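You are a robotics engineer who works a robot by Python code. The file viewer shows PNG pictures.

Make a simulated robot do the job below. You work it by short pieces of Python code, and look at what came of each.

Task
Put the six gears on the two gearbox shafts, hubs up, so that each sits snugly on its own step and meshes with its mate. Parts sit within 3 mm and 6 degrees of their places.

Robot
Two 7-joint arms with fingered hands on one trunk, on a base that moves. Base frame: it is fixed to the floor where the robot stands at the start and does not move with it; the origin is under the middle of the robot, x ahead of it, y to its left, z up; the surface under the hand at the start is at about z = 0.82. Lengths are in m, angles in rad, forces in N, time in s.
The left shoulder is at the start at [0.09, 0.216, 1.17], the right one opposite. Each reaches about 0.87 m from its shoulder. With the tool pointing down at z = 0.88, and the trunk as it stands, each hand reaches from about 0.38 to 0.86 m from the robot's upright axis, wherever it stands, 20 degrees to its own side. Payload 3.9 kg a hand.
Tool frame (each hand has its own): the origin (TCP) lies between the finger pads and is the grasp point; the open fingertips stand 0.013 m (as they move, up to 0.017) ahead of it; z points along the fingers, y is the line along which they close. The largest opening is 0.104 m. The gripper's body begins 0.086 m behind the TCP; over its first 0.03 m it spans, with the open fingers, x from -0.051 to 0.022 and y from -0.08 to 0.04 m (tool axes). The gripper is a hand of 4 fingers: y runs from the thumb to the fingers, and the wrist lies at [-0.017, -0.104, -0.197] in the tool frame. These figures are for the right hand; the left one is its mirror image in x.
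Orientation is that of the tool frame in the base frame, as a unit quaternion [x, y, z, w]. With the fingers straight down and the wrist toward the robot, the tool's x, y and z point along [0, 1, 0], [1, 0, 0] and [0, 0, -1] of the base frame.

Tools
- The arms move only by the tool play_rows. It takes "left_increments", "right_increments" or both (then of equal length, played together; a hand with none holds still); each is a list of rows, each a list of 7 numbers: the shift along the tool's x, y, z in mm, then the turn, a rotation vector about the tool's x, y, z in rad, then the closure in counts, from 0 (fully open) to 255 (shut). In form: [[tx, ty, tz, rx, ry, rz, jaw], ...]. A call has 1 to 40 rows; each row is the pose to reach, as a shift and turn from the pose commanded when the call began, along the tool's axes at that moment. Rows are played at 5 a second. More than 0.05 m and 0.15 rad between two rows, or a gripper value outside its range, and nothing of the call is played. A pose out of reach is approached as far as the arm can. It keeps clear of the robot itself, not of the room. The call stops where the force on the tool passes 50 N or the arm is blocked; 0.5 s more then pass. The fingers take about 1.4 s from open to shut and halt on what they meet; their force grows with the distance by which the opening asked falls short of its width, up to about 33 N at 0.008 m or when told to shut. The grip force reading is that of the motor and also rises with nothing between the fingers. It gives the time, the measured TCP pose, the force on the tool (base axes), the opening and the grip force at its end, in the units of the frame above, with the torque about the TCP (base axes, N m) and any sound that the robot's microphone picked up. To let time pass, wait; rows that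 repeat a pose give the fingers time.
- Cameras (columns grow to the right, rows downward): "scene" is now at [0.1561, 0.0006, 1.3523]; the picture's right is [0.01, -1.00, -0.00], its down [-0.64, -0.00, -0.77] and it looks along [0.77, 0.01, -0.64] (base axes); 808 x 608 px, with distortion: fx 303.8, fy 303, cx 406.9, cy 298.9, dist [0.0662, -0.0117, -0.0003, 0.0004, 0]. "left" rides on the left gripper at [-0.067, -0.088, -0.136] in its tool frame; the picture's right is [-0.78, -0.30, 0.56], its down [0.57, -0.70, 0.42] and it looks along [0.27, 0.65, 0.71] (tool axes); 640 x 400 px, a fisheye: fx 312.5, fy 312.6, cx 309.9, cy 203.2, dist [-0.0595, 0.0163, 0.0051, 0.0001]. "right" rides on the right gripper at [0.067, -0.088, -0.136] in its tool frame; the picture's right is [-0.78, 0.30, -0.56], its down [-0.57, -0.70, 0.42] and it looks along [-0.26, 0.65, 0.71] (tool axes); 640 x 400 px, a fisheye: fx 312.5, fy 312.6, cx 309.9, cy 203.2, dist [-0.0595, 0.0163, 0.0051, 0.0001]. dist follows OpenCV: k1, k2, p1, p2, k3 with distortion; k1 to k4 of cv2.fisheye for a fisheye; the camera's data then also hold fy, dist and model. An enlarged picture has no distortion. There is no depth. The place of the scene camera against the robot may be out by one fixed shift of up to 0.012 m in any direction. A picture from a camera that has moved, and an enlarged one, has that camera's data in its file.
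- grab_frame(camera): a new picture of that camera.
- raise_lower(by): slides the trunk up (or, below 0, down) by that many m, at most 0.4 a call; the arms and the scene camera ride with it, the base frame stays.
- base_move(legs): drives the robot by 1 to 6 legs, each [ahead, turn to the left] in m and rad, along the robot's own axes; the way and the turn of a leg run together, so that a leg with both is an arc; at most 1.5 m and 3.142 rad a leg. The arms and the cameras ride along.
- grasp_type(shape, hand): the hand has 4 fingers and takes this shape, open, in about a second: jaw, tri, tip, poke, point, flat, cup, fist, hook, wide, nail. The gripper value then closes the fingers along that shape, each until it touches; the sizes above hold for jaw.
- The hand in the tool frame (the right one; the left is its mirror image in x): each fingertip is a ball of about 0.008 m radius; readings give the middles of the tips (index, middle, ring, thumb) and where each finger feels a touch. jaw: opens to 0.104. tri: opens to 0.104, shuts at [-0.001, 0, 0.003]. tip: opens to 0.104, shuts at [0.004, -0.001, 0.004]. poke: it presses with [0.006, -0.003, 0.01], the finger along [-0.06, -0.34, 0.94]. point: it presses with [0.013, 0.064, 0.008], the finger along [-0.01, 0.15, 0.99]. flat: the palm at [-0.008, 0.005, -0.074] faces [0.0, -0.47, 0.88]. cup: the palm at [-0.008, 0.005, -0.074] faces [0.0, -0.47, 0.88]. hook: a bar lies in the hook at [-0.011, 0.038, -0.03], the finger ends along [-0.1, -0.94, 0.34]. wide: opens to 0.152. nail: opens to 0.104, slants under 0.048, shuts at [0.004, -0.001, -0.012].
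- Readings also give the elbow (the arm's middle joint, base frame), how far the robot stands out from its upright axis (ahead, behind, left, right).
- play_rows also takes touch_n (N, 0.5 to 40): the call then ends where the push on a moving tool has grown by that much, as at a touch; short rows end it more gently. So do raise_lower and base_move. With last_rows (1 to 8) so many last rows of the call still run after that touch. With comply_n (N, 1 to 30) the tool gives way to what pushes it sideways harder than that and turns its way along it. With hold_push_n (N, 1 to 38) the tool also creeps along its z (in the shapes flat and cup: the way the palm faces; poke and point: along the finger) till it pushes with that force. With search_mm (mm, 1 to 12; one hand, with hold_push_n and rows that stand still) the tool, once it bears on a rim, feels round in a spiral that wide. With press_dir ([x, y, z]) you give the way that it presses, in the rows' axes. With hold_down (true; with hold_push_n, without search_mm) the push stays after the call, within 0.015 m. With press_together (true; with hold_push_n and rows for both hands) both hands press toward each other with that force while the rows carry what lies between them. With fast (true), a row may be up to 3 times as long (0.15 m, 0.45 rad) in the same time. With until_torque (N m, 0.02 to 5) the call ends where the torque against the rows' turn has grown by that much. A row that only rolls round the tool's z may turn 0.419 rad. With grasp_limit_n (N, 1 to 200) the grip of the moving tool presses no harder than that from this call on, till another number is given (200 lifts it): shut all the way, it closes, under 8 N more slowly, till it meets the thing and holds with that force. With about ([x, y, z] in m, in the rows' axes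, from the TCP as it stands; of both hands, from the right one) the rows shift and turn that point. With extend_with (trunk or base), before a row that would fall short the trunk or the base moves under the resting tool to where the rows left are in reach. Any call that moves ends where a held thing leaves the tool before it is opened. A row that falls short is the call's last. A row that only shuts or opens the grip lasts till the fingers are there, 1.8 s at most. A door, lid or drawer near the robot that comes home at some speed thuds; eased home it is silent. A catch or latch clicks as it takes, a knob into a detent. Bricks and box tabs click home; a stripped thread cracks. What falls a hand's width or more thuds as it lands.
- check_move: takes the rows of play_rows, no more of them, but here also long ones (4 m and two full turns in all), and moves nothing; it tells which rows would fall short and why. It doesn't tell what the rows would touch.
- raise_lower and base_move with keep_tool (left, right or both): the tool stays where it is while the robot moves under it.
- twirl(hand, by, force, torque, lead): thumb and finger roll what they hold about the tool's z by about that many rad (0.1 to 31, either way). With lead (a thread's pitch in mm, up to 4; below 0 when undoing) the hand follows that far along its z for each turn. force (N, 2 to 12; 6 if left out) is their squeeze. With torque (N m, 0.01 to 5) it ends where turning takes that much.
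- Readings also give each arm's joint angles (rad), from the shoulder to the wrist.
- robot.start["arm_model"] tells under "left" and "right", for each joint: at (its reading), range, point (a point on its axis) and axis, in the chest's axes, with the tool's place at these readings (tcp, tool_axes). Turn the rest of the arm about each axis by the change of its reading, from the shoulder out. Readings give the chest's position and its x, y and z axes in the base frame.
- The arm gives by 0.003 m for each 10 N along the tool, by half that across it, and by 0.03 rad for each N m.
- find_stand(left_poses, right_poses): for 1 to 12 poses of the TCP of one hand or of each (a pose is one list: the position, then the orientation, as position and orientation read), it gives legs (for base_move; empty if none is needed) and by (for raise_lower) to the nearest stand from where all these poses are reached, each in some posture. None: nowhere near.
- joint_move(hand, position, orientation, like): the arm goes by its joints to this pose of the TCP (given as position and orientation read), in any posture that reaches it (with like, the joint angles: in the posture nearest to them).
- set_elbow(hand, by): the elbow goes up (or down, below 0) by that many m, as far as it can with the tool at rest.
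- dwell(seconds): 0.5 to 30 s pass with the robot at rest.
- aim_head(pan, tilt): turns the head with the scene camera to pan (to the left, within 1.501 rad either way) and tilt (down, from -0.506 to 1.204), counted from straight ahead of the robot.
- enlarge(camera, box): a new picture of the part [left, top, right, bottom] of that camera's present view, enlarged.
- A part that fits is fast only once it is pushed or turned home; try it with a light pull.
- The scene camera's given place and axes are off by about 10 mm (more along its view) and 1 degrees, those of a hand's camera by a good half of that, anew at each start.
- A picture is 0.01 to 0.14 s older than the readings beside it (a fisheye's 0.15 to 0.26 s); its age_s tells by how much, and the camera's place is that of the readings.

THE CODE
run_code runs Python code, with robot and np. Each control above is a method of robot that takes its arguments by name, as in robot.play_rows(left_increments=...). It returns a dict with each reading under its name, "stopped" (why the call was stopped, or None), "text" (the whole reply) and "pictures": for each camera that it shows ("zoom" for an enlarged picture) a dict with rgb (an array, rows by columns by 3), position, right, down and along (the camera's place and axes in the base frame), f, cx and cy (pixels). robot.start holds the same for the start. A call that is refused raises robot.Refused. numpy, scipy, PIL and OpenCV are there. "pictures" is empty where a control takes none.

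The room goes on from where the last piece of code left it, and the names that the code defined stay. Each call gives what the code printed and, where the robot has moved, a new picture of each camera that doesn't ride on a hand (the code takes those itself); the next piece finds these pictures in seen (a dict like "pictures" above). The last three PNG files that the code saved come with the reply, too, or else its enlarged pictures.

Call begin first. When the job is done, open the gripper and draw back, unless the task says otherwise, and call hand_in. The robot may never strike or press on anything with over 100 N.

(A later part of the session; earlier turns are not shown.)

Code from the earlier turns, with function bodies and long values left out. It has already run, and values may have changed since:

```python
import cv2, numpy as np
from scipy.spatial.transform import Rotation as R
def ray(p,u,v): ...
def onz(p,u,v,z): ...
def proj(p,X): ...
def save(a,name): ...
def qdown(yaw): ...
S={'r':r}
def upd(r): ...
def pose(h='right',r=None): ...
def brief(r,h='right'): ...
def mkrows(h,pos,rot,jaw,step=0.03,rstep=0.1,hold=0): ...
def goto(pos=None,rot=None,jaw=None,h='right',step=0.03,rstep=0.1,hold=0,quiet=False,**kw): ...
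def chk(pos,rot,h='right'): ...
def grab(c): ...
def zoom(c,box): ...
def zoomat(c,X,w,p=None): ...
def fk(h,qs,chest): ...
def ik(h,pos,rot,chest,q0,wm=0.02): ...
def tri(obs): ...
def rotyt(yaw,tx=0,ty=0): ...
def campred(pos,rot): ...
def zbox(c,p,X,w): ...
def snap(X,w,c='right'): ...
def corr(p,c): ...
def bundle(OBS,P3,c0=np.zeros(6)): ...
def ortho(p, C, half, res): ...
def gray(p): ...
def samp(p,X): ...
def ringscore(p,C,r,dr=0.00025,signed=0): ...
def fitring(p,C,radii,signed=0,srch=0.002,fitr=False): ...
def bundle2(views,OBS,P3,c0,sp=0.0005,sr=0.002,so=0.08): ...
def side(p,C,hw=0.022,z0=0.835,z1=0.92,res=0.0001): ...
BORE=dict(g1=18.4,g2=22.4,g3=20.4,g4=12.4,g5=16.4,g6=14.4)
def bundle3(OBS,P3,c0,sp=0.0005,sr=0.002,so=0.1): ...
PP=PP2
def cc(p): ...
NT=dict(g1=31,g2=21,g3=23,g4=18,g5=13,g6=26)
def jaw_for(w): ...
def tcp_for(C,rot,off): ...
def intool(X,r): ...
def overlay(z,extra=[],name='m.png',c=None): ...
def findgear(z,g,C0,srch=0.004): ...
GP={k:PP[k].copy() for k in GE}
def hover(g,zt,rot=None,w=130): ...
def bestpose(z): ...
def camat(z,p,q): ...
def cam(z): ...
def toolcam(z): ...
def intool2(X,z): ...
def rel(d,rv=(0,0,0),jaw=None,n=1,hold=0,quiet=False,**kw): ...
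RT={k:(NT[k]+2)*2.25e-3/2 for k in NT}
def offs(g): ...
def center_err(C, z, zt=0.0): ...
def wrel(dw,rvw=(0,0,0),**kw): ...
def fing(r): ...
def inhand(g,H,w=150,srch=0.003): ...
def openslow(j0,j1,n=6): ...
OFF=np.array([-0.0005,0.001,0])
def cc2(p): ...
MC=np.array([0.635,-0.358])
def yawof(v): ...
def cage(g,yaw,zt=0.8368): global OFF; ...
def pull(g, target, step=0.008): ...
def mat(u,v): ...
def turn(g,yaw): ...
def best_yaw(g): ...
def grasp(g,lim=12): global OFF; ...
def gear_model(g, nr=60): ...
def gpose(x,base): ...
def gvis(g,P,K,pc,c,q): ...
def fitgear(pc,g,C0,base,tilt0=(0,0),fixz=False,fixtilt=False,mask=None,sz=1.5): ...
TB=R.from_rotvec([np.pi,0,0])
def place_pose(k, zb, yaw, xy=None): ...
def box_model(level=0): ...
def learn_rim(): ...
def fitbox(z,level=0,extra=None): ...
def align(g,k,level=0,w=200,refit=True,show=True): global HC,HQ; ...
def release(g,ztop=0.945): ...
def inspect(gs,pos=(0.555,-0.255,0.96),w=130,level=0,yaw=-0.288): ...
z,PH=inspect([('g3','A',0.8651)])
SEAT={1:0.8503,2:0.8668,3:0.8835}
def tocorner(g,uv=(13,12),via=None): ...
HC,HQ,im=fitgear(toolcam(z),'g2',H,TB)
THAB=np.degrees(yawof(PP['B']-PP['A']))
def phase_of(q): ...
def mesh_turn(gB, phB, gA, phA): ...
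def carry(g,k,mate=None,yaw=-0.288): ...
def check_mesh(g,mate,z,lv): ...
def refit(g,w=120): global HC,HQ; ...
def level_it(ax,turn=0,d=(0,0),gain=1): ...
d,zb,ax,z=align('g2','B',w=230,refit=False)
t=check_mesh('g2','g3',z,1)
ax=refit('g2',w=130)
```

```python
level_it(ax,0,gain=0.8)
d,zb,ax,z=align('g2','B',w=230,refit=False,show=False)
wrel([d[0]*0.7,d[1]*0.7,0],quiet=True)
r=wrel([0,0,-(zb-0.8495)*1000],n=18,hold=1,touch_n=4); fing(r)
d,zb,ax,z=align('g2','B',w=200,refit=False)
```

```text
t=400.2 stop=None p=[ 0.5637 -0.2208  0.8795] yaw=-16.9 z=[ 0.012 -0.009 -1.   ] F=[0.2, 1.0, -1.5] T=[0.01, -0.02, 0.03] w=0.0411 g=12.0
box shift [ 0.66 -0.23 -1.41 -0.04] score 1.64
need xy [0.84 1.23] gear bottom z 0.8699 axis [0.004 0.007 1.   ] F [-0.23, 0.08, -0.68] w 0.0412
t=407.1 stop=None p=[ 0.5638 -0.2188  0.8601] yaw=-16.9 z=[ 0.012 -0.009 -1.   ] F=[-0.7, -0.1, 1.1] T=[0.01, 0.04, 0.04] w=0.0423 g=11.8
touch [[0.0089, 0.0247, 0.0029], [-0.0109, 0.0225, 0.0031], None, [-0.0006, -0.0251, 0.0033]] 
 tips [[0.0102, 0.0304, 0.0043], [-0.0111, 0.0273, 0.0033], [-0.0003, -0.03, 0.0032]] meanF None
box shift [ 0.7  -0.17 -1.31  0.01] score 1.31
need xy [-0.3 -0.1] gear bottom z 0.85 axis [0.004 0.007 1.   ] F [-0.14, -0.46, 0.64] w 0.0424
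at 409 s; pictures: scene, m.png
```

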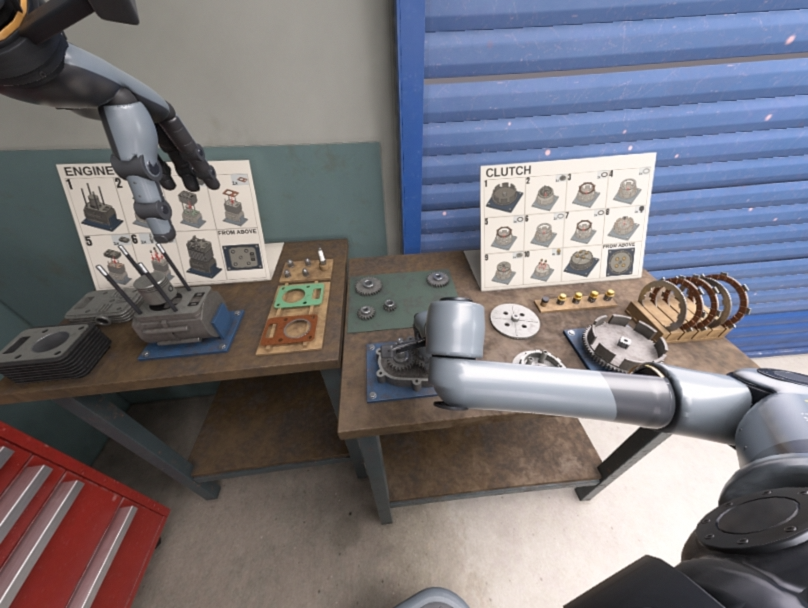

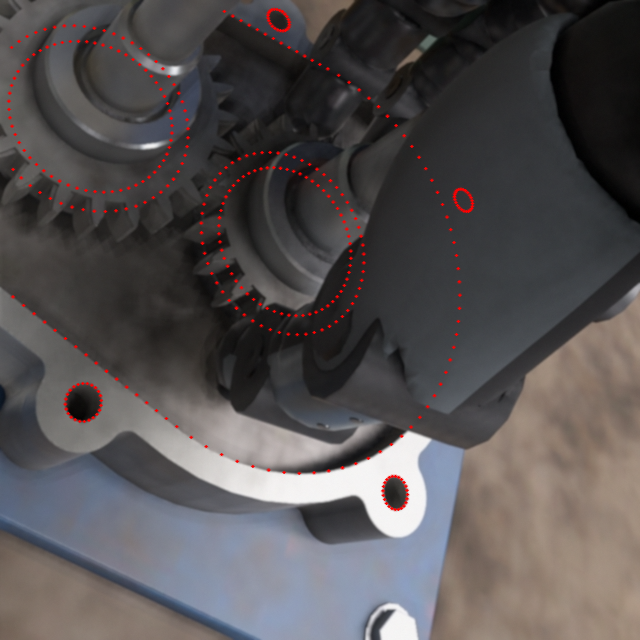

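```python
release('g2')
z,PH=inspect([('g3','A',SEAT[1]+0.016),('g2','B',SEAT[1]+0.016)],level=1,pos=(0.565,-0.27,0.96))
print('mesh error deg',mesh_turn('g2',PH['g2'],'g3',PH['g3'])); save(z['rgb'],'m2.png')
```

```text
t=412.1 stop=None p=[ 0.5644 -0.2191  0.8594] yaw=-16.9 z=[ 0.012 -0.009 -1.   ] F=[-0.3, -0.5, -0.3] T=[0.01, -0.01, 0.03] w=0.0501 g=0.0
touch None 
 tips [[0.0097, 0.0322, 0.0044], [-0.0106, 0.0324, 0.0042], [0.0003, -0.0337, 0.0024]] meanF [-0.14, 0.17, 0.35]
t=413.5 stop=None p=[ 0.5645 -0.2186  0.8659] yaw=-16.9 z=[ 0.012 -0.009 -1.   ] F=[0.1, -0.9, -1.6] T=[0.01, -0.04, 0.03] w=0.0578 g=0.2
touch None 
 tips [[0.0098, 0.0375, 0.0047], [-0.0112, 0.0369, 0.0041], [0.0003, -0.0379, 0.0031]] meanF None
t=417.2 stop=None p=[ 0.5637 -0.2187  0.9453] yaw=-17.0 z=[ 0.01  -0.007 -1.   ] F=[-1.0, 0.1, -0.2] T=[0.0, 0.01, -0.02] w=0.0578 g=0.1
box shift [-0.21 -0.36 -1.41  0.01] score 3.24
g3 fit [ 5.7739e+02 -1.7131e+02  8.6563e+02  2.8000e-01 -4.4000e-01  1.1790e+01] score 3.07 [np.float64(3.07), np.float64(3.06), np.float64(2.6)] bottom [ 577.51 -171.23  849.63]
    g3 off axis mm [ 0.16 -0.04] hub top 0.867 want 0.8663 phase 11.8
g2 fit [ 5.6355e+02 -2.1874e+02  8.6445e+02  6.3000e-01 -6.0000e-02  2.0400e+00] score 2.98 [np.float64(2.98), np.float64(2.91), np.float64(2.54)] bottom [ 563.56 -218.57  848.45]
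    g2 off axis mm [ 0.38 -0.15] hub top 0.8659 want 0.8663 phase 2.0
mesh error deg 1.775755223336287
at 420 s; pictures: scene, m.png, m2.png
```

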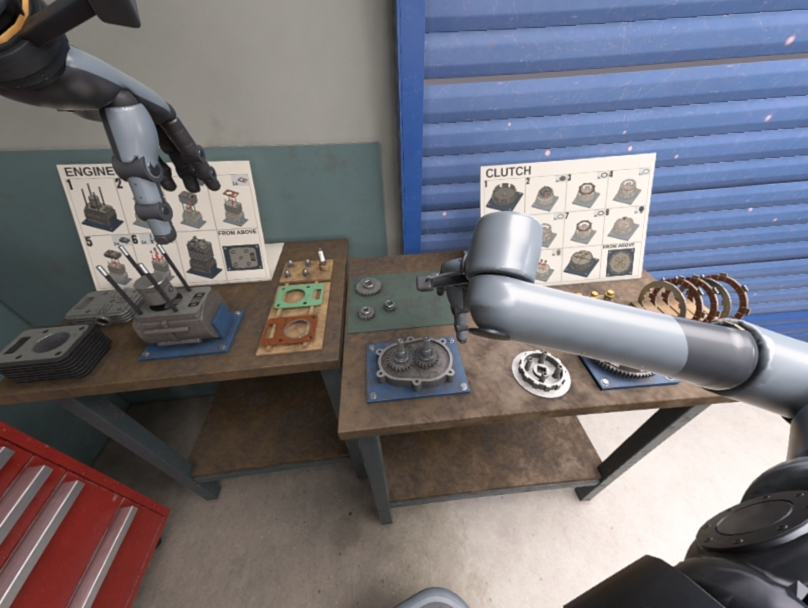

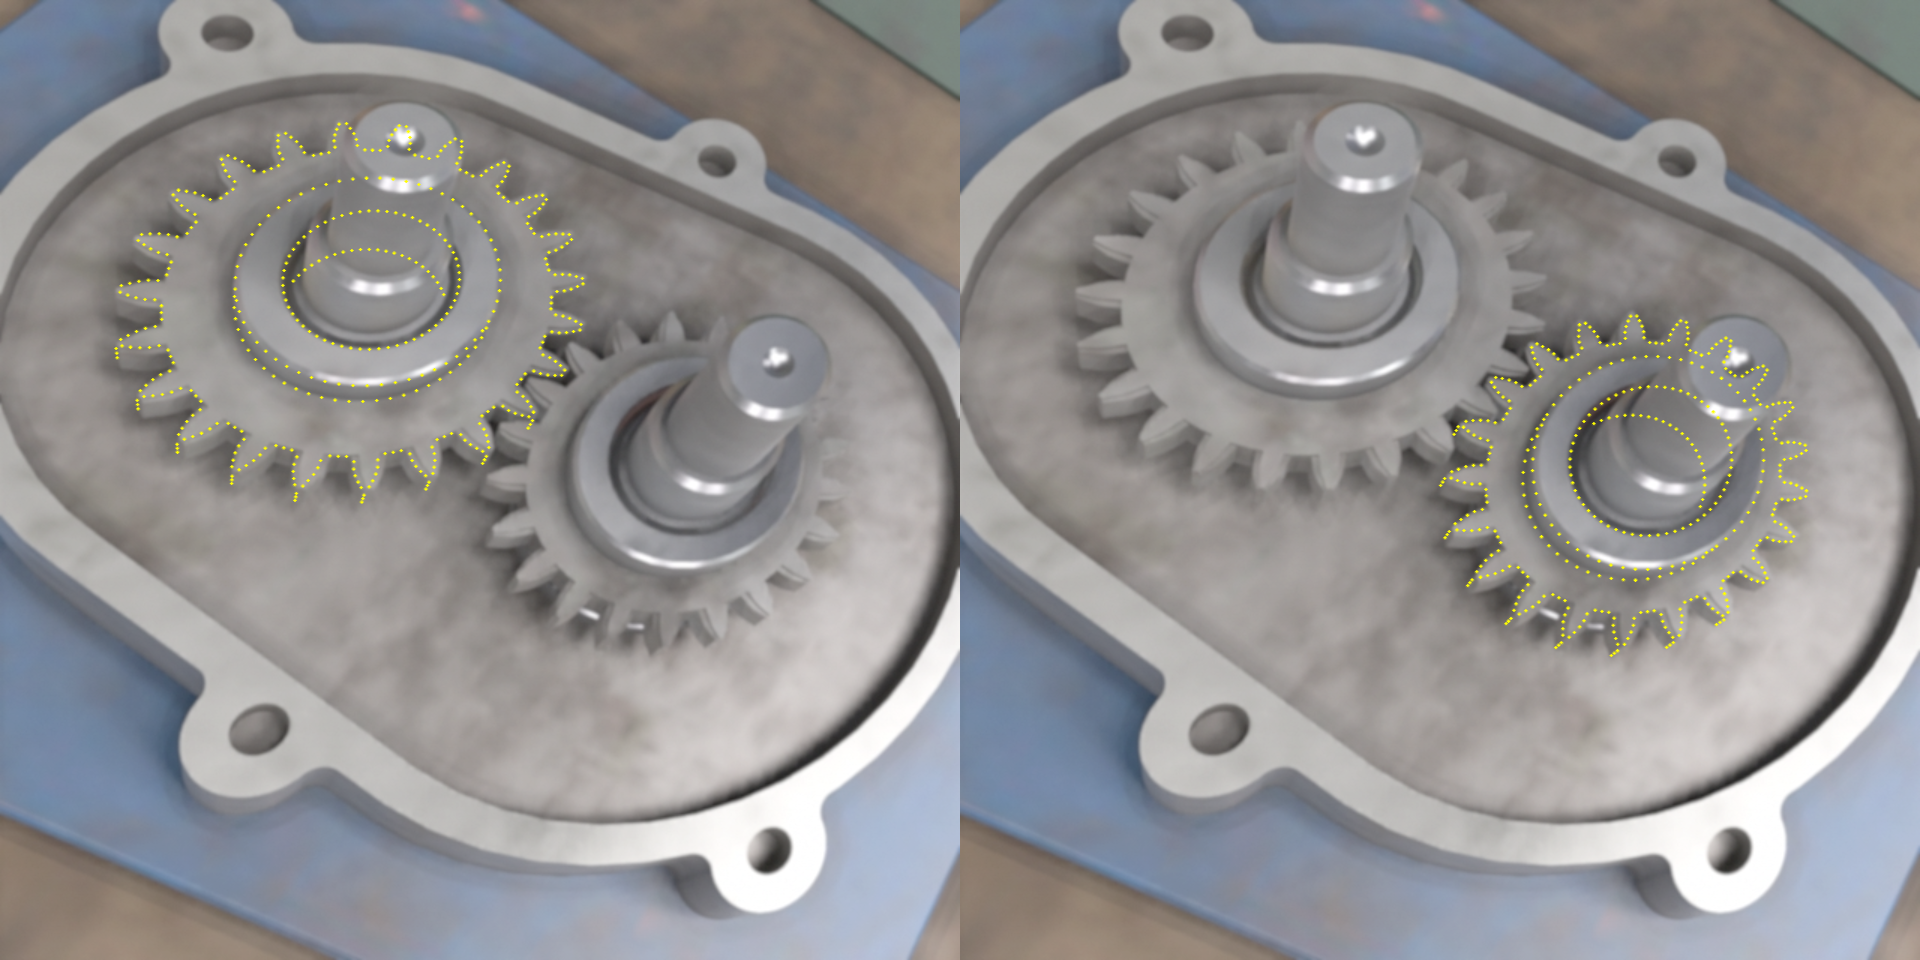

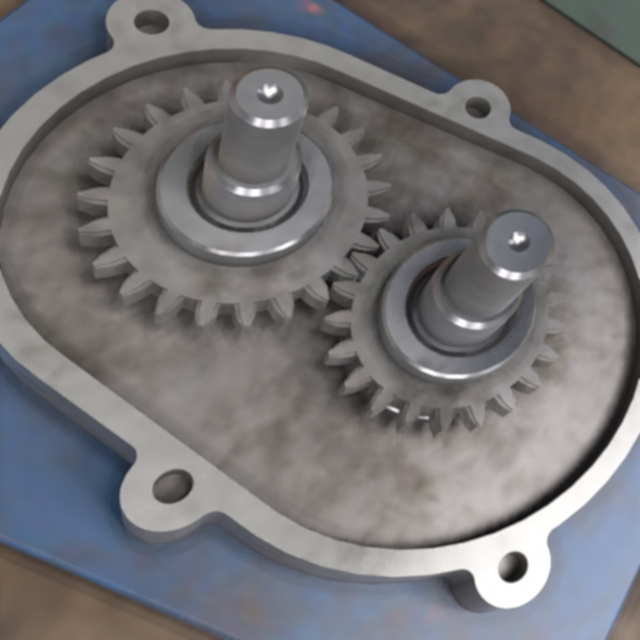

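```python
goto([0.68,-0.24,0.95],quiet=True)
tocorner('g5',uv=(8,10))
z=snap(GP['g5'],160)
im=ortho(cam(z),np.r_[MC,0.8232],0.05,0.000125); cv2.drawMarker(im,(400,400),(255,255,0))
cv2.circle(im,(int(400-(GP['g5'][1]-MC[1])/0.000125),int(400-(GP['g5'][0]-MC[0])/0.000125)),int(RT['g5']/0.000125),(255,0,0),1); save(im,'m2.png')
```

```text
far [ 0.754  -0.2122  0.8388] 4.2 -0.12
t=429.1 stop=None p=[ 0.7528 -0.2125  0.8572] yaw=52.8 z=[ 0.006 -0.002 -1.   ] F=[0.0, 0.0, -1.0] T=[-0.01, 0.01, 0.02] w=0.0417 g=0.2
g5 [ 0.7547 -0.2122  0.8388] score 3.93 dr -0.04 in tool [-1.2  1.4 18.4]
Traceback (most recent call last):
  File "code61", line 3, in <module>
    tocorner('g5',uv=(8,10))
    ~~~~~~~~^^^^^^^^^^^^^^^^
  File "code54", line 4, in tocorner
    cage(g,yawof(GP[g][:2]-first))
    ~~~~^^^^^^^^^^^^^^^^^^^^^^^^^^
  File "code44", line 13, in cage
    if s<4.0: overlay(z,[(C,BORE[g]/2000,(255,0,0))]); raise RuntimeError('gear not found')
                                                       ^^^^^^^^^^^^^^^^^^^^^^^^^^^^^^^^^^^^
RuntimeError: gear not found
at 430 s; pictures: scene, m.png
```

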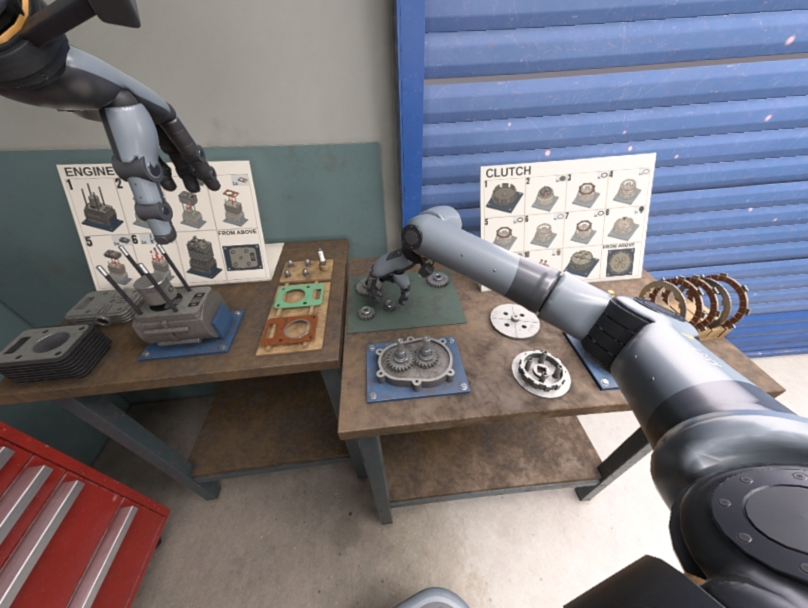

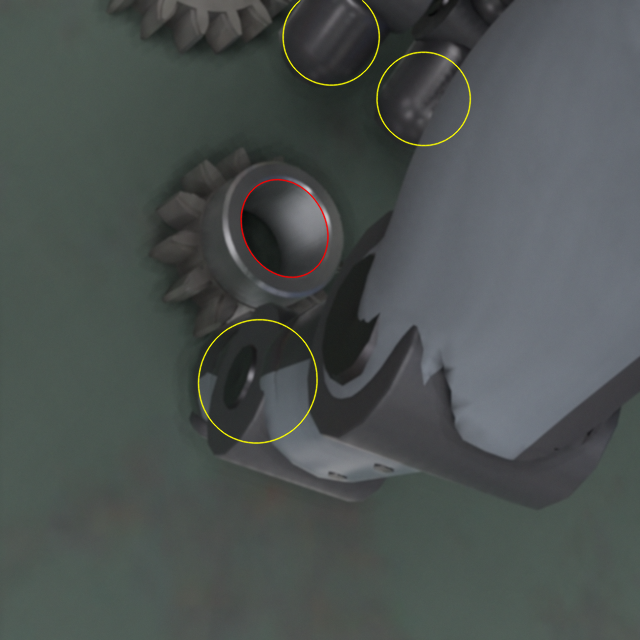

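```python
def cage(g,yaw):
    Q=qdown(yaw); global OFF
    OFF=np.array([-0.0005,0.0,0])
    p,_=pose()
    if p[2]<0.868: goto([p[0],p[1],0.875],quiet=True)
    goto([GP[g][0],GP[g][1],0.885],Q,jaw=jaw_for(2*RT[g]+0.006),quiet=True,rstep=0.14)
    z=snap(GP[g],200); C,s,dr=findgear(z,g,GP[g],srch=0.006); print('far',C.round(4),round(s,2),round(dr*1000,2))
    if s<3.0 or abs(dr)>0.0004: overlay(z,[(C,BORE[g]/2000,(255,0,0))]); raise RuntimeError('gear not found')
    GP[g]=C
    z,C,s=hover(g,0.857,Q,w=150)
    if s<3.0 or np.linalg.norm(C-GP[g])>0.003: overlay(z,[(C,BORE[g]/2000,(255,0,0))]); raise RuntimeError('gear not found')
    GP[g]=C
    p,q=bestpose(z); d=(np.array([C[0],C[1],0])-[p[0],p[1],0])*1000
    wrel([d[0],d[1],-(p[2]-0.842)*1000],n=2,hold=1,quiet=True)
    r=wrel([0,0,-10],n=10,touch_n=2,quiet=True); brief(r); fing(r)
    if r['right_position'][2]>0.8385: raise RuntimeError('touched early')
    wrel([0,0,1.0],quiet=True)
g='g5'; v1=np.array([0.722,-0.235])
cage(g,yawof(GP[g][:2]-v1)); pull(g,v1)
w=mat(8,10); v2=w+(GP[g][:2]-w)/np.linalg.norm(GP[g][:2]-w)*0.03
turn(g,yawof(GP[g][:2]-v2)); z=pull(g,v2)
```

```text
far [ 0.7546 -0.2114  0.8388] 4.5 -0.08
t=437.1 stop=None p=[ 0.7533 -0.2115  0.8548] yaw=35.2 z=[ 0.003  0.005 -1.   ] F=[-1.1, 0.0, -0.5] T=[0.02, -0.02, 0.01] w=0.0417 g=0.1
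g5 [ 0.7537 -0.2114  0.8388] score 4.4 dr -0.06 in tool [-0.1  0.3 16. ]
t=441.9 stop=stopped in row 10 (right hand): the force on the tool changed by as much as was asked; the commanded pose now lies on the row's line, as far along as the tool got p=[ 0.7557 -0.2118  0.8364] yaw=35.2 z=[ 0.002  0.004 -1.   ] F=[0.2, 0.7, 0.7] T=[0.01, 0.01, -0.02] w=0.0418 g=0.0
touch [None, None, None, [0.0041, -0.0339, 0.0126]] 
 tips [[0.0095, 0.028, 0.004], [-0.0104, 0.0289, 0.0042], [0.0002, -0.0306, 0.0027]] meanF None
t=445.3 stop=None p=[ 0.7144 -0.2378  0.8371] yaw=36.7 z=[ 0.001 -0.003 -1.   ] F=[0.8, 0.5, -0.2] T=[-0.01, 0.02, -0.02] w=0.0421 g=0.0
g5 [ 0.7209 -0.236   0.8388] 5.71 mat coords [141.4  47.5] tool [-1.9  6.9 -2.9]
t=453.5 stop=None p=[ 0.656  -0.3332  0.8361] yaw=57.7 z=[-0.001 -0.004 -1.   ] F=[0.0, 0.5, 0.3] T=[0.02, -0.01, -0.01] w=0.0415 g=0.0
g5 [ 0.6598 -0.3288  0.8388] 5.51 mat coords [35.1 15.4] tool [-1.1  6.4 -3.5]
at 455 s; pictures: scene, 501_zoom.png, 508_zoom.png, 513_zoom.png
```

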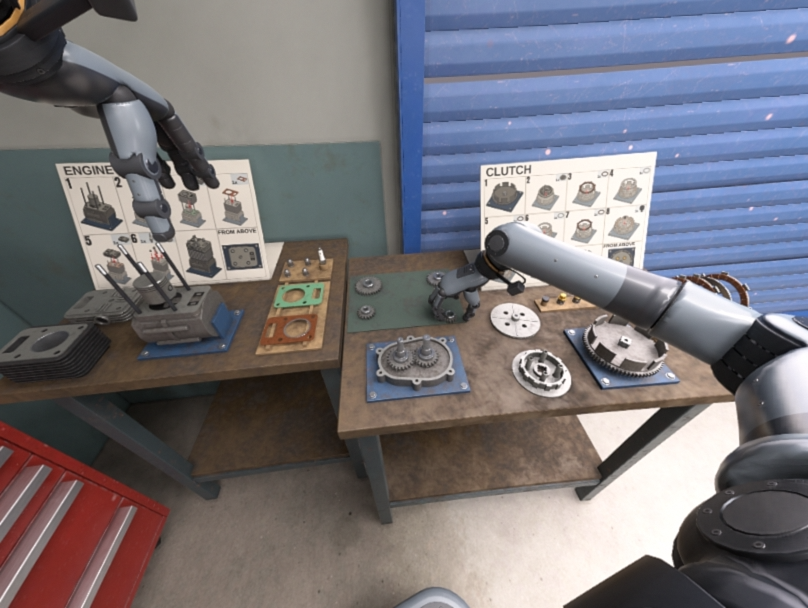

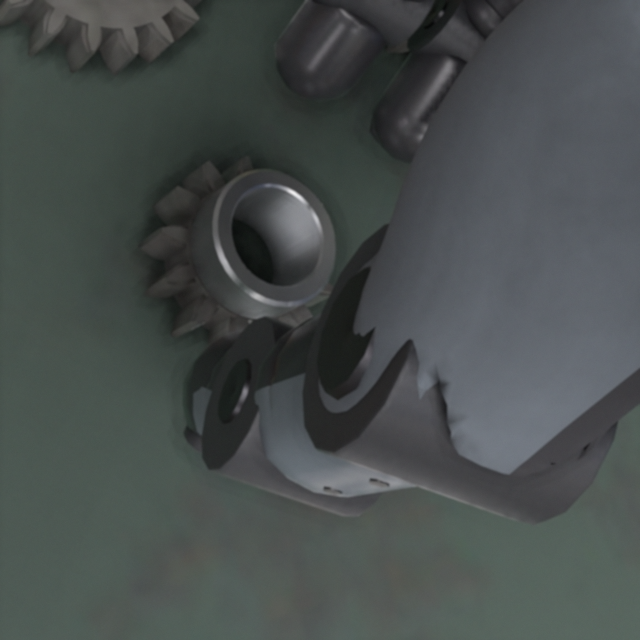

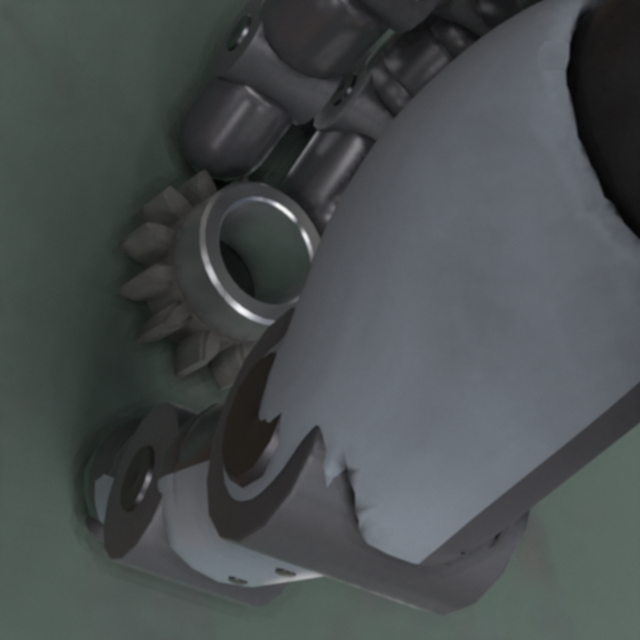

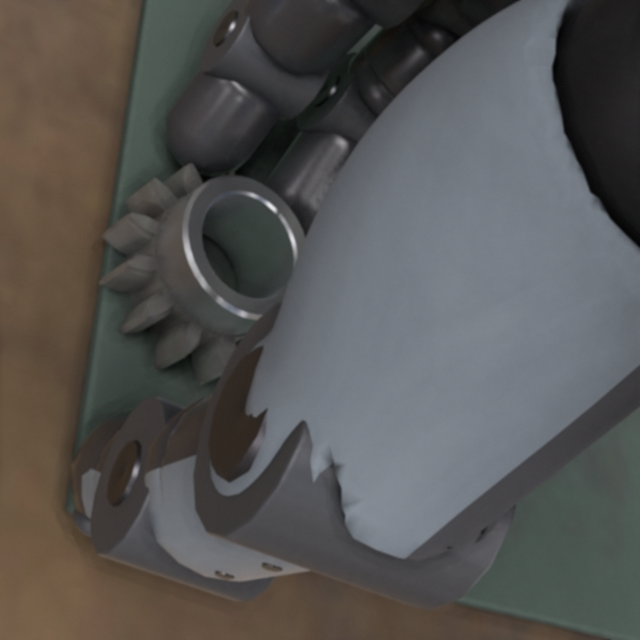

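```python
def finish_corner(g,uv):
    w=mat(*uv); d=(w-GP[g][:2])*1000
    wrel([d[0],d[1],0],n=max(2,int(np.linalg.norm(d)/5)),hold=1,touch_n=8)
    z=snap(np.r_[w,0.8388],150); C,s,dr=findgear(z,g,np.r_[w,0.8388],srch=0.005); GP[g]=C; best_yaw(g)
    q=pose()[1]; b_=q.apply([0,2.0,0]); wrel([b_[0],b_[1],0],quiet=True); wrel([0,0,30],n=3,quiet=True)
    goto(np.r_[GP[g][:2],0.875],qdown(best_yaw(g)),rstep=0.14,quiet=True)
    z=snap(GP[g],200); C,s,dr=findgear(z,g,GP[g]); GP[g]=C; print(C.round(4),round(s,2)); best_yaw(g)
    im=ortho(cam(z),np.r_[MC,0.8232],0.06,0.00015)
    px=lambda X:(int(400-(X[1]-MC[1])/0.00015),int(400-(X[0]-MC[0])/0.00015))
    cv2.line(im,px(MC),px(mat(70,0)),(255,255,0)); cv2.line(im,px(MC),px(mat(0,70)),(255,255,0))
    cv2.circle(im,px(GP[g]),int(RT[g]/0.00015),(255,0,0),1); save(im,'m2.png')
finish_corner('g5',(8,8))
```

```text
t=458.5 stop=None p=[ 0.641  -0.3571  0.836 ] yaw=57.7 z=[-0.001 -0.002 -1.   ] F=[-0.3, -0.5, -0.5] T=[0.03, 0.0, 0.03] w=0.0419 g=0.1
mat coords 8.7 7.6 margin 5.1 yaw -76
mat coords 8.7 7.6 margin 5.1 yaw -76
[ 0.6468 -0.3502  0.8388] 9.05
mat coords 10.9 9.1 margin 3.2 yaw -77
at 467 s; pictures: scene, m2.png
```

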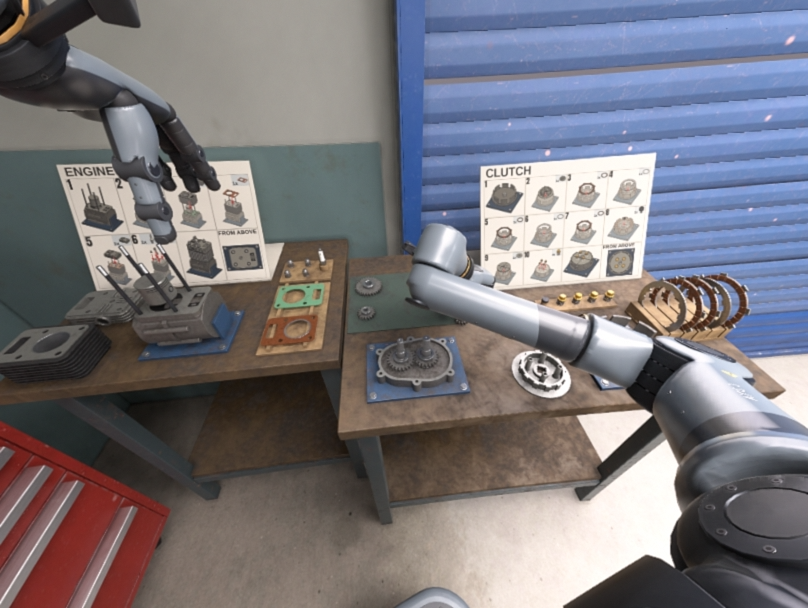

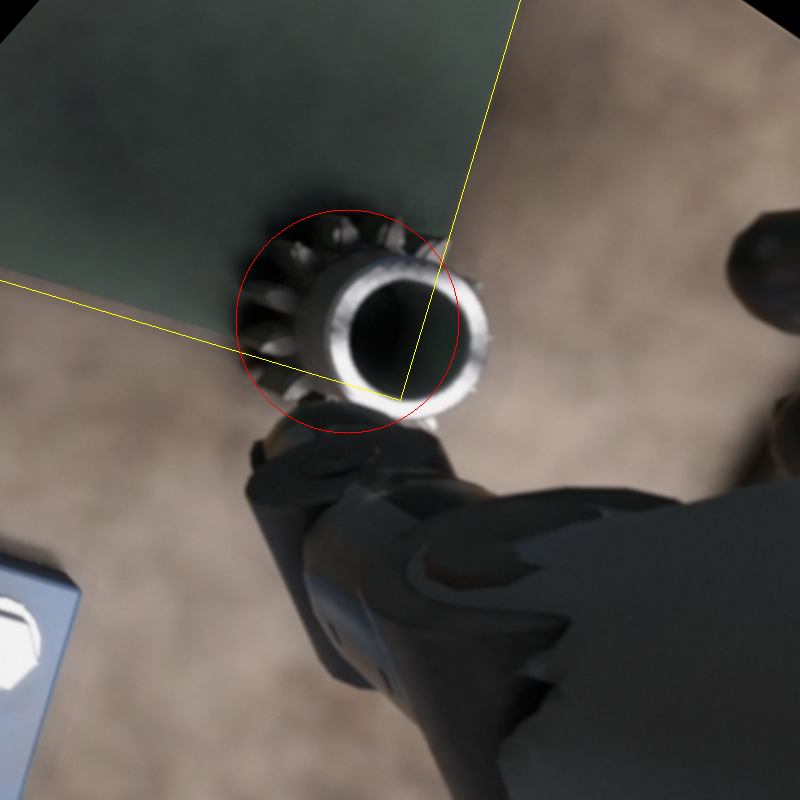

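```python
MC0=MC.copy(); MC=mat(0.7,2.0)
z,H0,H=grasp('g5',lim=11)
Hs=toolcam(z)['position']+(H-toolcam(z)['position'])*(-0.006-toolcam(z)['position'][2])/(H[2]-toolcam(z)['position'][2])
HC,HQ,im=fitgear(toolcam(z),'g5',Hs,TB,sz=0.5); save(im,'m.png')
```

```text
mat coords 10.2 7.1 margin 4.5 yaw -78
t=470.9 stop=None p=[ 0.6456 -0.349   0.8566] yaw=-78.2 z=[ 0.    -0.004 -1.   ] F=[0.3, -0.1, 0.2] T=[0.01, -0.05, 0.01] w=0.0418 g=0.1
g5 [ 0.6454 -0.3504  0.8388] score 9.97 dr 0.21 in tool [-0.5  1.3 17.8]
t=475.6 stop=stopped in row 11 (right hand): the force on the tool changed by as much as was asked; the commanded pose now lies on the row's line, as far along as the tool got p=[ 0.6467 -0.3469  0.8329] yaw=-78.2 z=[ 0.    -0.002 -1.   ] F=[0.7, -0.1, 1.5] T=[0.0, 0.04, 0.0] w=0.0419 g=0.0
touch [None, None, None, [0.0047, -0.0336, 0.013]] 
 tips [[0.0095, 0.028, 0.004], [-0.0108, 0.0276, 0.0037], [-0.0001, -0.0293, 0.0026]] meanF None
t=476.9 stop=None p=[ 0.6466 -0.3469  0.8333] yaw=-78.1 z=[ 0.004  0.    -1.   ] F=[-0.8, 0.2, 4.2] T=[0.14, 0.01, 0.02] w=0.0399 g=0.2
touch [None, None, None, [0.0038, -0.0328, 0.0124]] 
 tips [[0.0095, 0.028, 0.004], [-0.0108, 0.0276, 0.0037], [-0.0001, -0.0293, 0.0026]] meanF [-0.4, 0.01, 2.75]
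t=479.0 stop=None p=[ 0.646  -0.3502  0.8323] yaw=-78.2 z=[ 0.006 -0.003 -1.   ] F=[0.2, -2.1, 1.8] T=[-0.03, -0.05, -0.02] w=0.0255 g=5.4
touch [[0.0084, 0.0193, 0.0068], [-0.007, 0.0143, 0.0044], None, [0.0009, -0.0153, 0.0032]] 
 tips [[0.0084, 0.0219, 0.0041], [-0.0114, 0.019, 0.0037], [-0.0005, -0.0206, 0.0032]] meanF [0.64, -1.92, 2.74]
t=480.2 stop=None p=[ 0.6461 -0.3505  0.8326] yaw=-78.2 z=[ 0.005 -0.008 -1.   ] F=[0.4, -2.2, 3.0] T=[-0.07, -0.02, 0.02] w=0.0236 g=10.7
touch [[0.0078, 0.0185, 0.0073], [-0.0083, 0.0147, 0.0034], None, [0.0009, -0.015, 0.0034]] 
 tips [[0.0088, 0.0204, 0.0047], [-0.011, 0.019, 0.0031], [-0.0005, -0.0206, 0.0032]] meanF [0.61, -2.16, 2.98]
[ 0.6472 -0.3507  0.8388] 6.3682572025717565 [ 1.2  0.5 -6.8]
t=482.9 stop=None p=[ 0.6473 -0.3489  0.8364] yaw=-78.2 z=[ 0.002 -0.002 -1.   ] F=[-0.4, -0.6, -0.9] T=[0.03, 0.02, -0.05] w=0.023 g=11.2
touch [[0.0079, 0.0177, 0.0063], [-0.0077, 0.0139, 0.0029], None, [0.0011, -0.0155, 0.0028]] 
 tips [[0.0088, 0.0204, 0.0047], [-0.011, 0.019, 0.0031], [-0.0005, -0.0206, 0.0032]] meanF [-0.32, -1.36, -1.22]
in hand [ 1.26  0.37 -6.83] score 5.46 dr 0.18 w 0.023 F [-0.92, -0.88, -0.86]
g5 fit [ 1.45  0.78 -6.48  1.59 -2.2  -1.76] score 4.41 [np.float64(4.41), np.float64(4.35), np.float64(4.25)] bottom [0.84 0.34 9.5 ]
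at 484 s; pictures: scene, m.png
```

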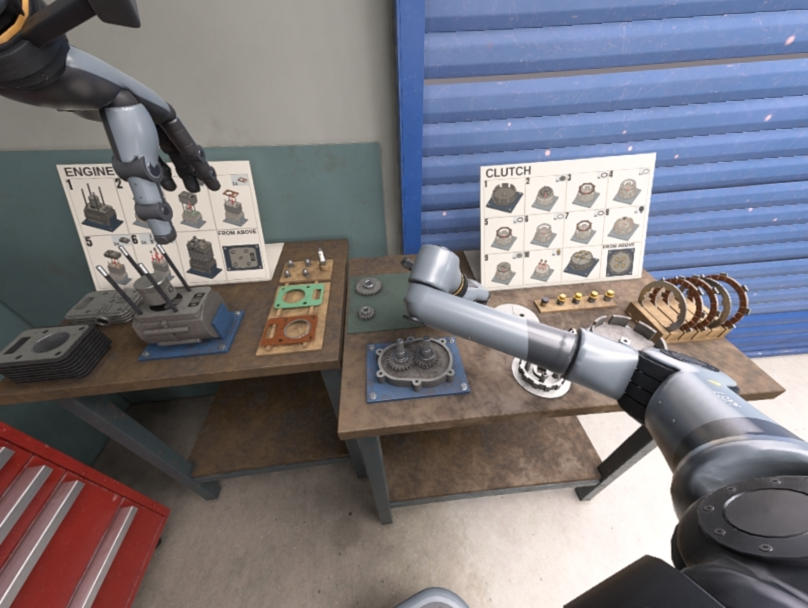

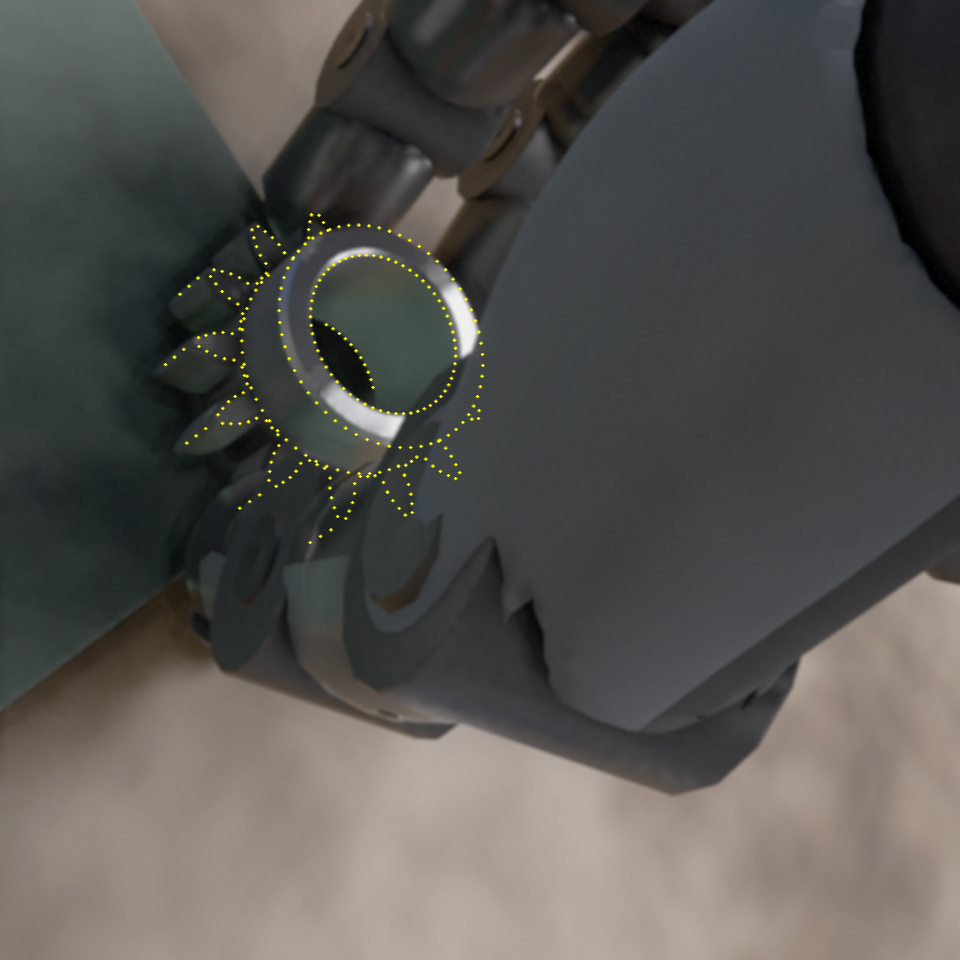

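```python
r=rel([0,0,-30],n=6,hold=2); fing(r)
def refit(g,w=120,zp=None,sz=0.5):
    global HC,HQ
    p,q=pose(); z=snap(p+q.apply(HC)-[0,0,0.008],w); tc=toolcam(z); C0=HC
    if zp is not None: C0=tc['position']+(HC-tc['position'])*(zp-tc['position'][2])/(HC[2]-tc['position'][2])
    HC,HQ,im=fitgear(tc,g,C0,TB,sz=sz); save(im,'m2.png')
    ax=bestpose(z)[1].apply(HQ.apply([0,0,1.])); print('axis',ax.round(3),'w',z['r']['right_grip_width'],'F',z['r']['right_mean force']); return ax
ax=refit('g5',100,-0.0062)
carry('g5','A')
ax=refit('g5',100,-0.0062)
d,zb,ax,z=align('g5','A',level=1,w=230,refit=False)
```

```text
t=488.1 stop=None p=[ 0.6465 -0.3487  0.8677] yaw=-78.1 z=[ 0.002 -0.004 -1.   ] F=[-0.2, -0.4, 0.2] T=[0.04, 0.02, 0.01] w=0.0225 g=10.5
touch [[0.0064, 0.0159, 0.004], [-0.0075, 0.0134, 0.0039], None, [0.0011, -0.0148, 0.0026]] 
 tips [[0.0087, 0.0204, 0.0044], [-0.0111, 0.0181, 0.0042], [-0.0005, -0.0206, 0.0032]] meanF [-0.14, -0.34, -0.4]
g5 fit [ 1.    0.56 -5.92  0.41 -1.39 -0.75] score 3.7 [np.float64(3.16), np.float64(3.7), np.float64(2.93)] bottom [ 0.62  0.45 10.08]
axis [0.022 0.001 1.   ] w 0.0225 F [-0.01, 0.25, -0.5]
t=496.7 stop=None p=[ 0.5771 -0.1714  0.9306] yaw=-16.4 z=[ 0.022  0.021 -1.   ] F=[0.3, 0.2, -0.5] T=[0.01, 0.02, -0.01] w=0.0224 g=11.0
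g5 fit [ 1.12  0.81 -5.81  0.66 -1.42 -0.53] score 3.26 [np.float64(3.26), np.float64(3.07), np.float64(3.26)] bottom [ 0.72  0.62 10.18]
axis [-0.002 -0.001  1.   ] w 0.0224 F [0.01, 0.13, -0.3]
box shift [ 0.74  0.67 -1.69 -0.01] score 2.55
need xy [-0.13  0.28] gear bottom z 0.9206 axis [-0.002 -0.001  1.   ] F [0.05, 0.32, -0.41] w 0.0226
at 501 s; pictures: scene, m2.png, m.png
```

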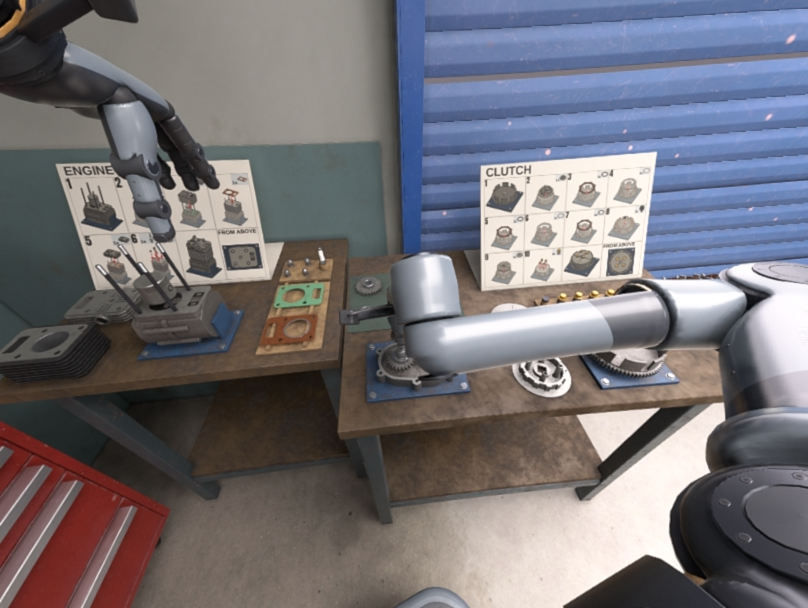

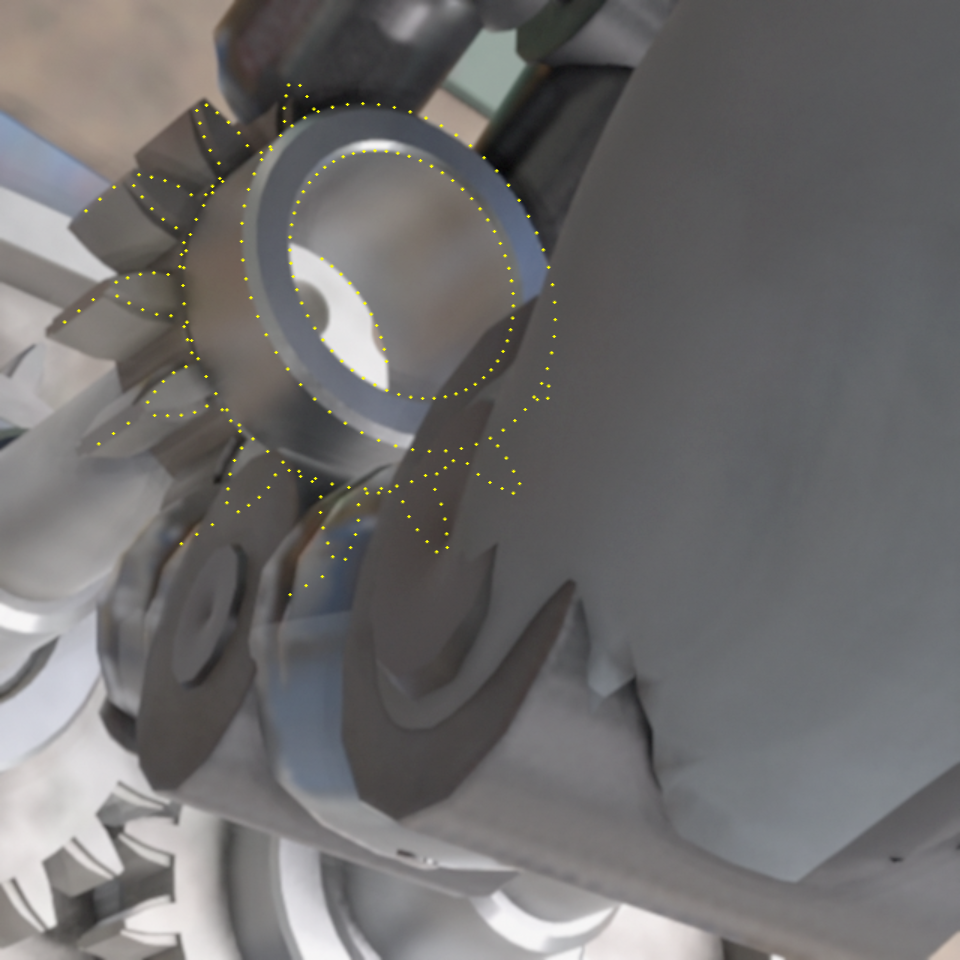

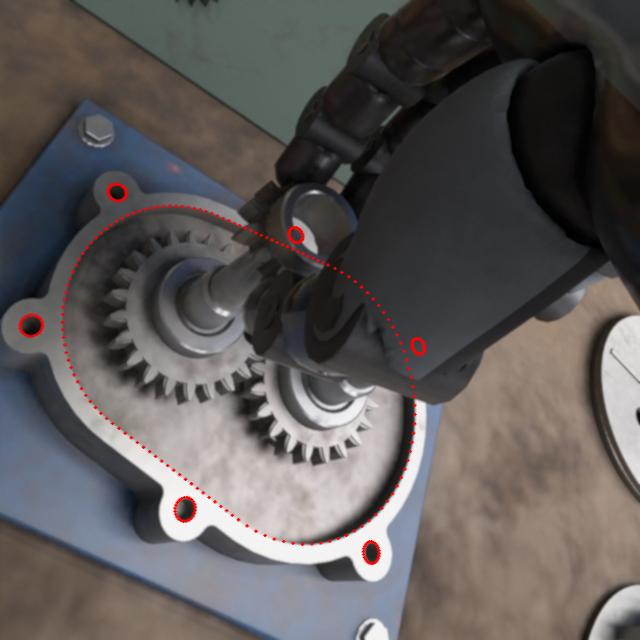

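```python
wrel([d[0]*0.8,d[1]*0.8,0],quiet=True)
r=wrel([0,0,-(zb-0.887)*1000],n=14,hold=1,touch_n=2.5)
d,zb,ax,z=align('g5','A',level=1,w=230,refit=False,show=False)
if r['stopped'] is None:
    wrel([d[0]*0.8,d[1]*0.8,0],quiet=True)
    r=wrel([0,0,-(zb-SEAT[2]+0.0008)*1000],n=18,hold=1,touch_n=3.5); fing(r)
    d,zb,ax,z=align('g5','A',level=1,w=230,refit=False)
```

```text
t=506.8 stop=None p=[ 0.5762 -0.1718  0.8968] yaw=-16.4 z=[ 0.022  0.021 -1.   ] F=[-0.4, 0.3, -1.3] T=[0.02, -0.01, -0.01] w=0.0231 g=10.9
box shift [-0.17 -0.41 -2.07  0.02] score 2.56
need xy [-0.03  0.24] gear bottom z 0.8873 axis [-0.002 -0.001  1.   ] F [-0.12, 0.19, -0.18] w 0.0227
t=513.1 stop=None p=[ 0.5772 -0.1717  0.8768] yaw=-16.5 z=[ 0.02   0.023 -1.   ] F=[0.5, -0.2, 1.5] T=[-0.05, 0.02, -0.03] w=0.0229 g=10.8
touch [[0.007, 0.0158, 0.0042], [-0.0081, 0.0136, 0.0039], None, [-0.0003, -0.015, 0.0023]] 
 tips [[0.0087, 0.0204, 0.0044], [-0.0111, 0.0178, 0.0034], [-0.0004, -0.0208, 0.0031]] meanF None
box shift [ 0.69 -0.52 -1.14  0.02] score 2.53
need xy [-0.16 -0.21] gear bottom z 0.8671 axis [-0.    -0.002  1.   ] F [0.04, -0.06, 2.37] w 0.0229
at 515 s; pictures: scene, m.png
```

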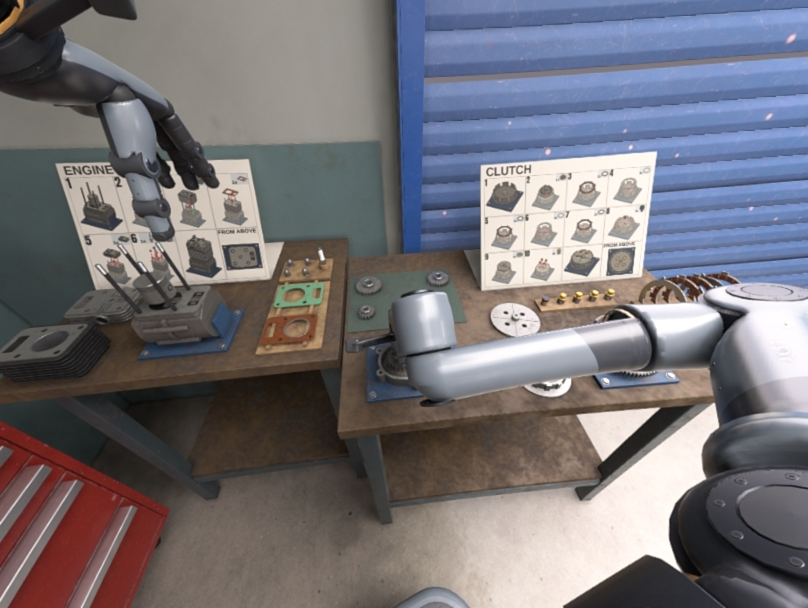

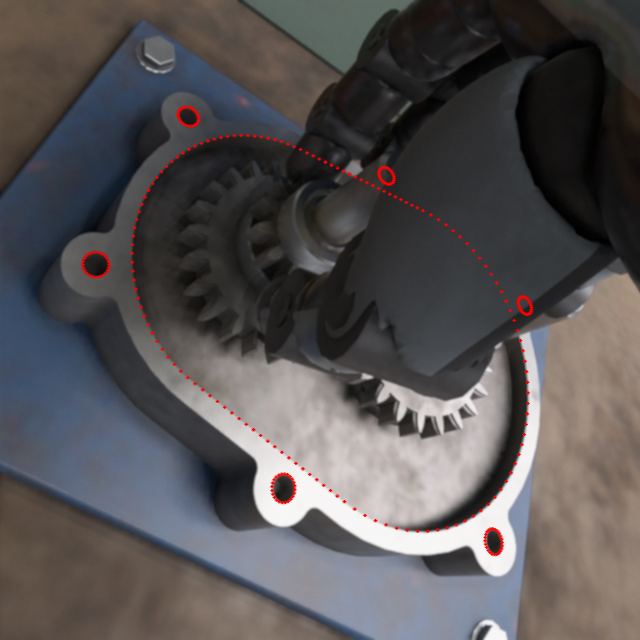

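```python
release('g5')
z,ph=inspect([('g5','A',SEAT[2]+0.016)],level=1,pos=(0.575,-0.26,0.96),w=120); PH.update(ph)
import shutil; shutil.copy('m.png','m3.png')
goto([0.72,-0.22,0.95],quiet=True)
g='g1'; w=mat(15,14); v2=w+(GP[g][:2]-w)/np.linalg.norm(GP[g][:2]-w)*0.04
cage(g,yawof(GP[g][:2]-v2)); z=pull(g,v2); save(z['rgb'],'m.png')
```

```text
t=518.4 stop=None p=[ 0.5772 -0.171   0.8756] yaw=-16.4 z=[ 0.018  0.023 -1.   ] F=[0.1, 0.1, 0.3] T=[-0.02, 0.04, 0.01] w=0.033 g=0.1
touch None 
 tips [[0.0098, 0.0242, 0.0038], [-0.0102, 0.025, 0.0035], [-0.0017, -0.0264, 0.0031]] meanF [0.09, -0.29, 0.7]
t=519.8 stop=None p=[ 0.5757 -0.1717  0.8837] yaw=-16.4 z=[ 0.018  0.023 -1.   ] F=[0.0, -0.4, 0.0] T=[-0.02, 0.0, -0.01] w=0.0412 g=0.0
touch None 
 tips [[0.0091, 0.029, 0.0037], [-0.011, 0.0281, 0.0036], [-0.0005, -0.0294, 0.0027]] meanF None
t=522.8 stop=None p=[ 0.5764 -0.1709  0.9467] yaw=-16.4 z=[ 0.02   0.023 -1.   ] F=[0.2, 0.3, 0.2] T=[0.0, -0.03, 0.01] w=0.0413 g=0.1
box shift [-0.49 -0.74 -1.31  0.05] score 3.29
g5 fit [ 5.7715e+02 -1.7128e+02  8.8100e+02  1.3500e+00  8.4000e-01  3.2200e+00] score 2.79 [np.float64(2.79), np.float64(2.79), np.float64(2.79)] bottom [ 576.92 -170.9   865.01]
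    g5 off axis mm [0.22 0.37] hub top 0.8823 want 0.8828 phase 3.2
far [ 0.8489 -0.1875  0.8388] 5.0 -0.12
t=535.4 stop=None p=[ 0.8498 -0.1872  0.8564] yaw=39.6 z=[ 0.009  0.    -1.   ] F=[-0.3, -1.0, -0.1] T=[0.03, -0.01, -0.04] w=0.0796 g=0.1
g1 [ 0.8491 -0.1871  0.8388] score 4.27 dr -0.13 in tool [ 0.6 -0.6 17.6]
t=539.7 stop=None p=[ 0.8483 -0.1882  0.8354] yaw=39.6 z=[ 0.013  0.    -1.   ] F=[0.5, -0.6, 2.3] T=[0.02, -0.1, -0.02] w=0.0797 g=0.1
touch [None, [-0.0084, 0.0483, 0.0135], None, None] 
 tips [[0.0108, 0.0478, 0.0044], [-0.0108, 0.0489, 0.0043], [0.0, -0.0488, 0.0033]] meanF None
t=549.6 stop=None p=[ 0.682  -0.3242  0.8356] yaw=39.6 z=[-0.005  0.003 -1.   ] F=[1.1, 1.1, 0.3] T=[0.04, -0.02, -0.01] w=0.0795 g=0.0
g1 [ 0.686  -0.3223  0.8388] 5.04 mat coords [48.  36.7] tool [-1.9  4.6 -3.6]
at 551 s; pictures: scene, m3.png, m.png
```

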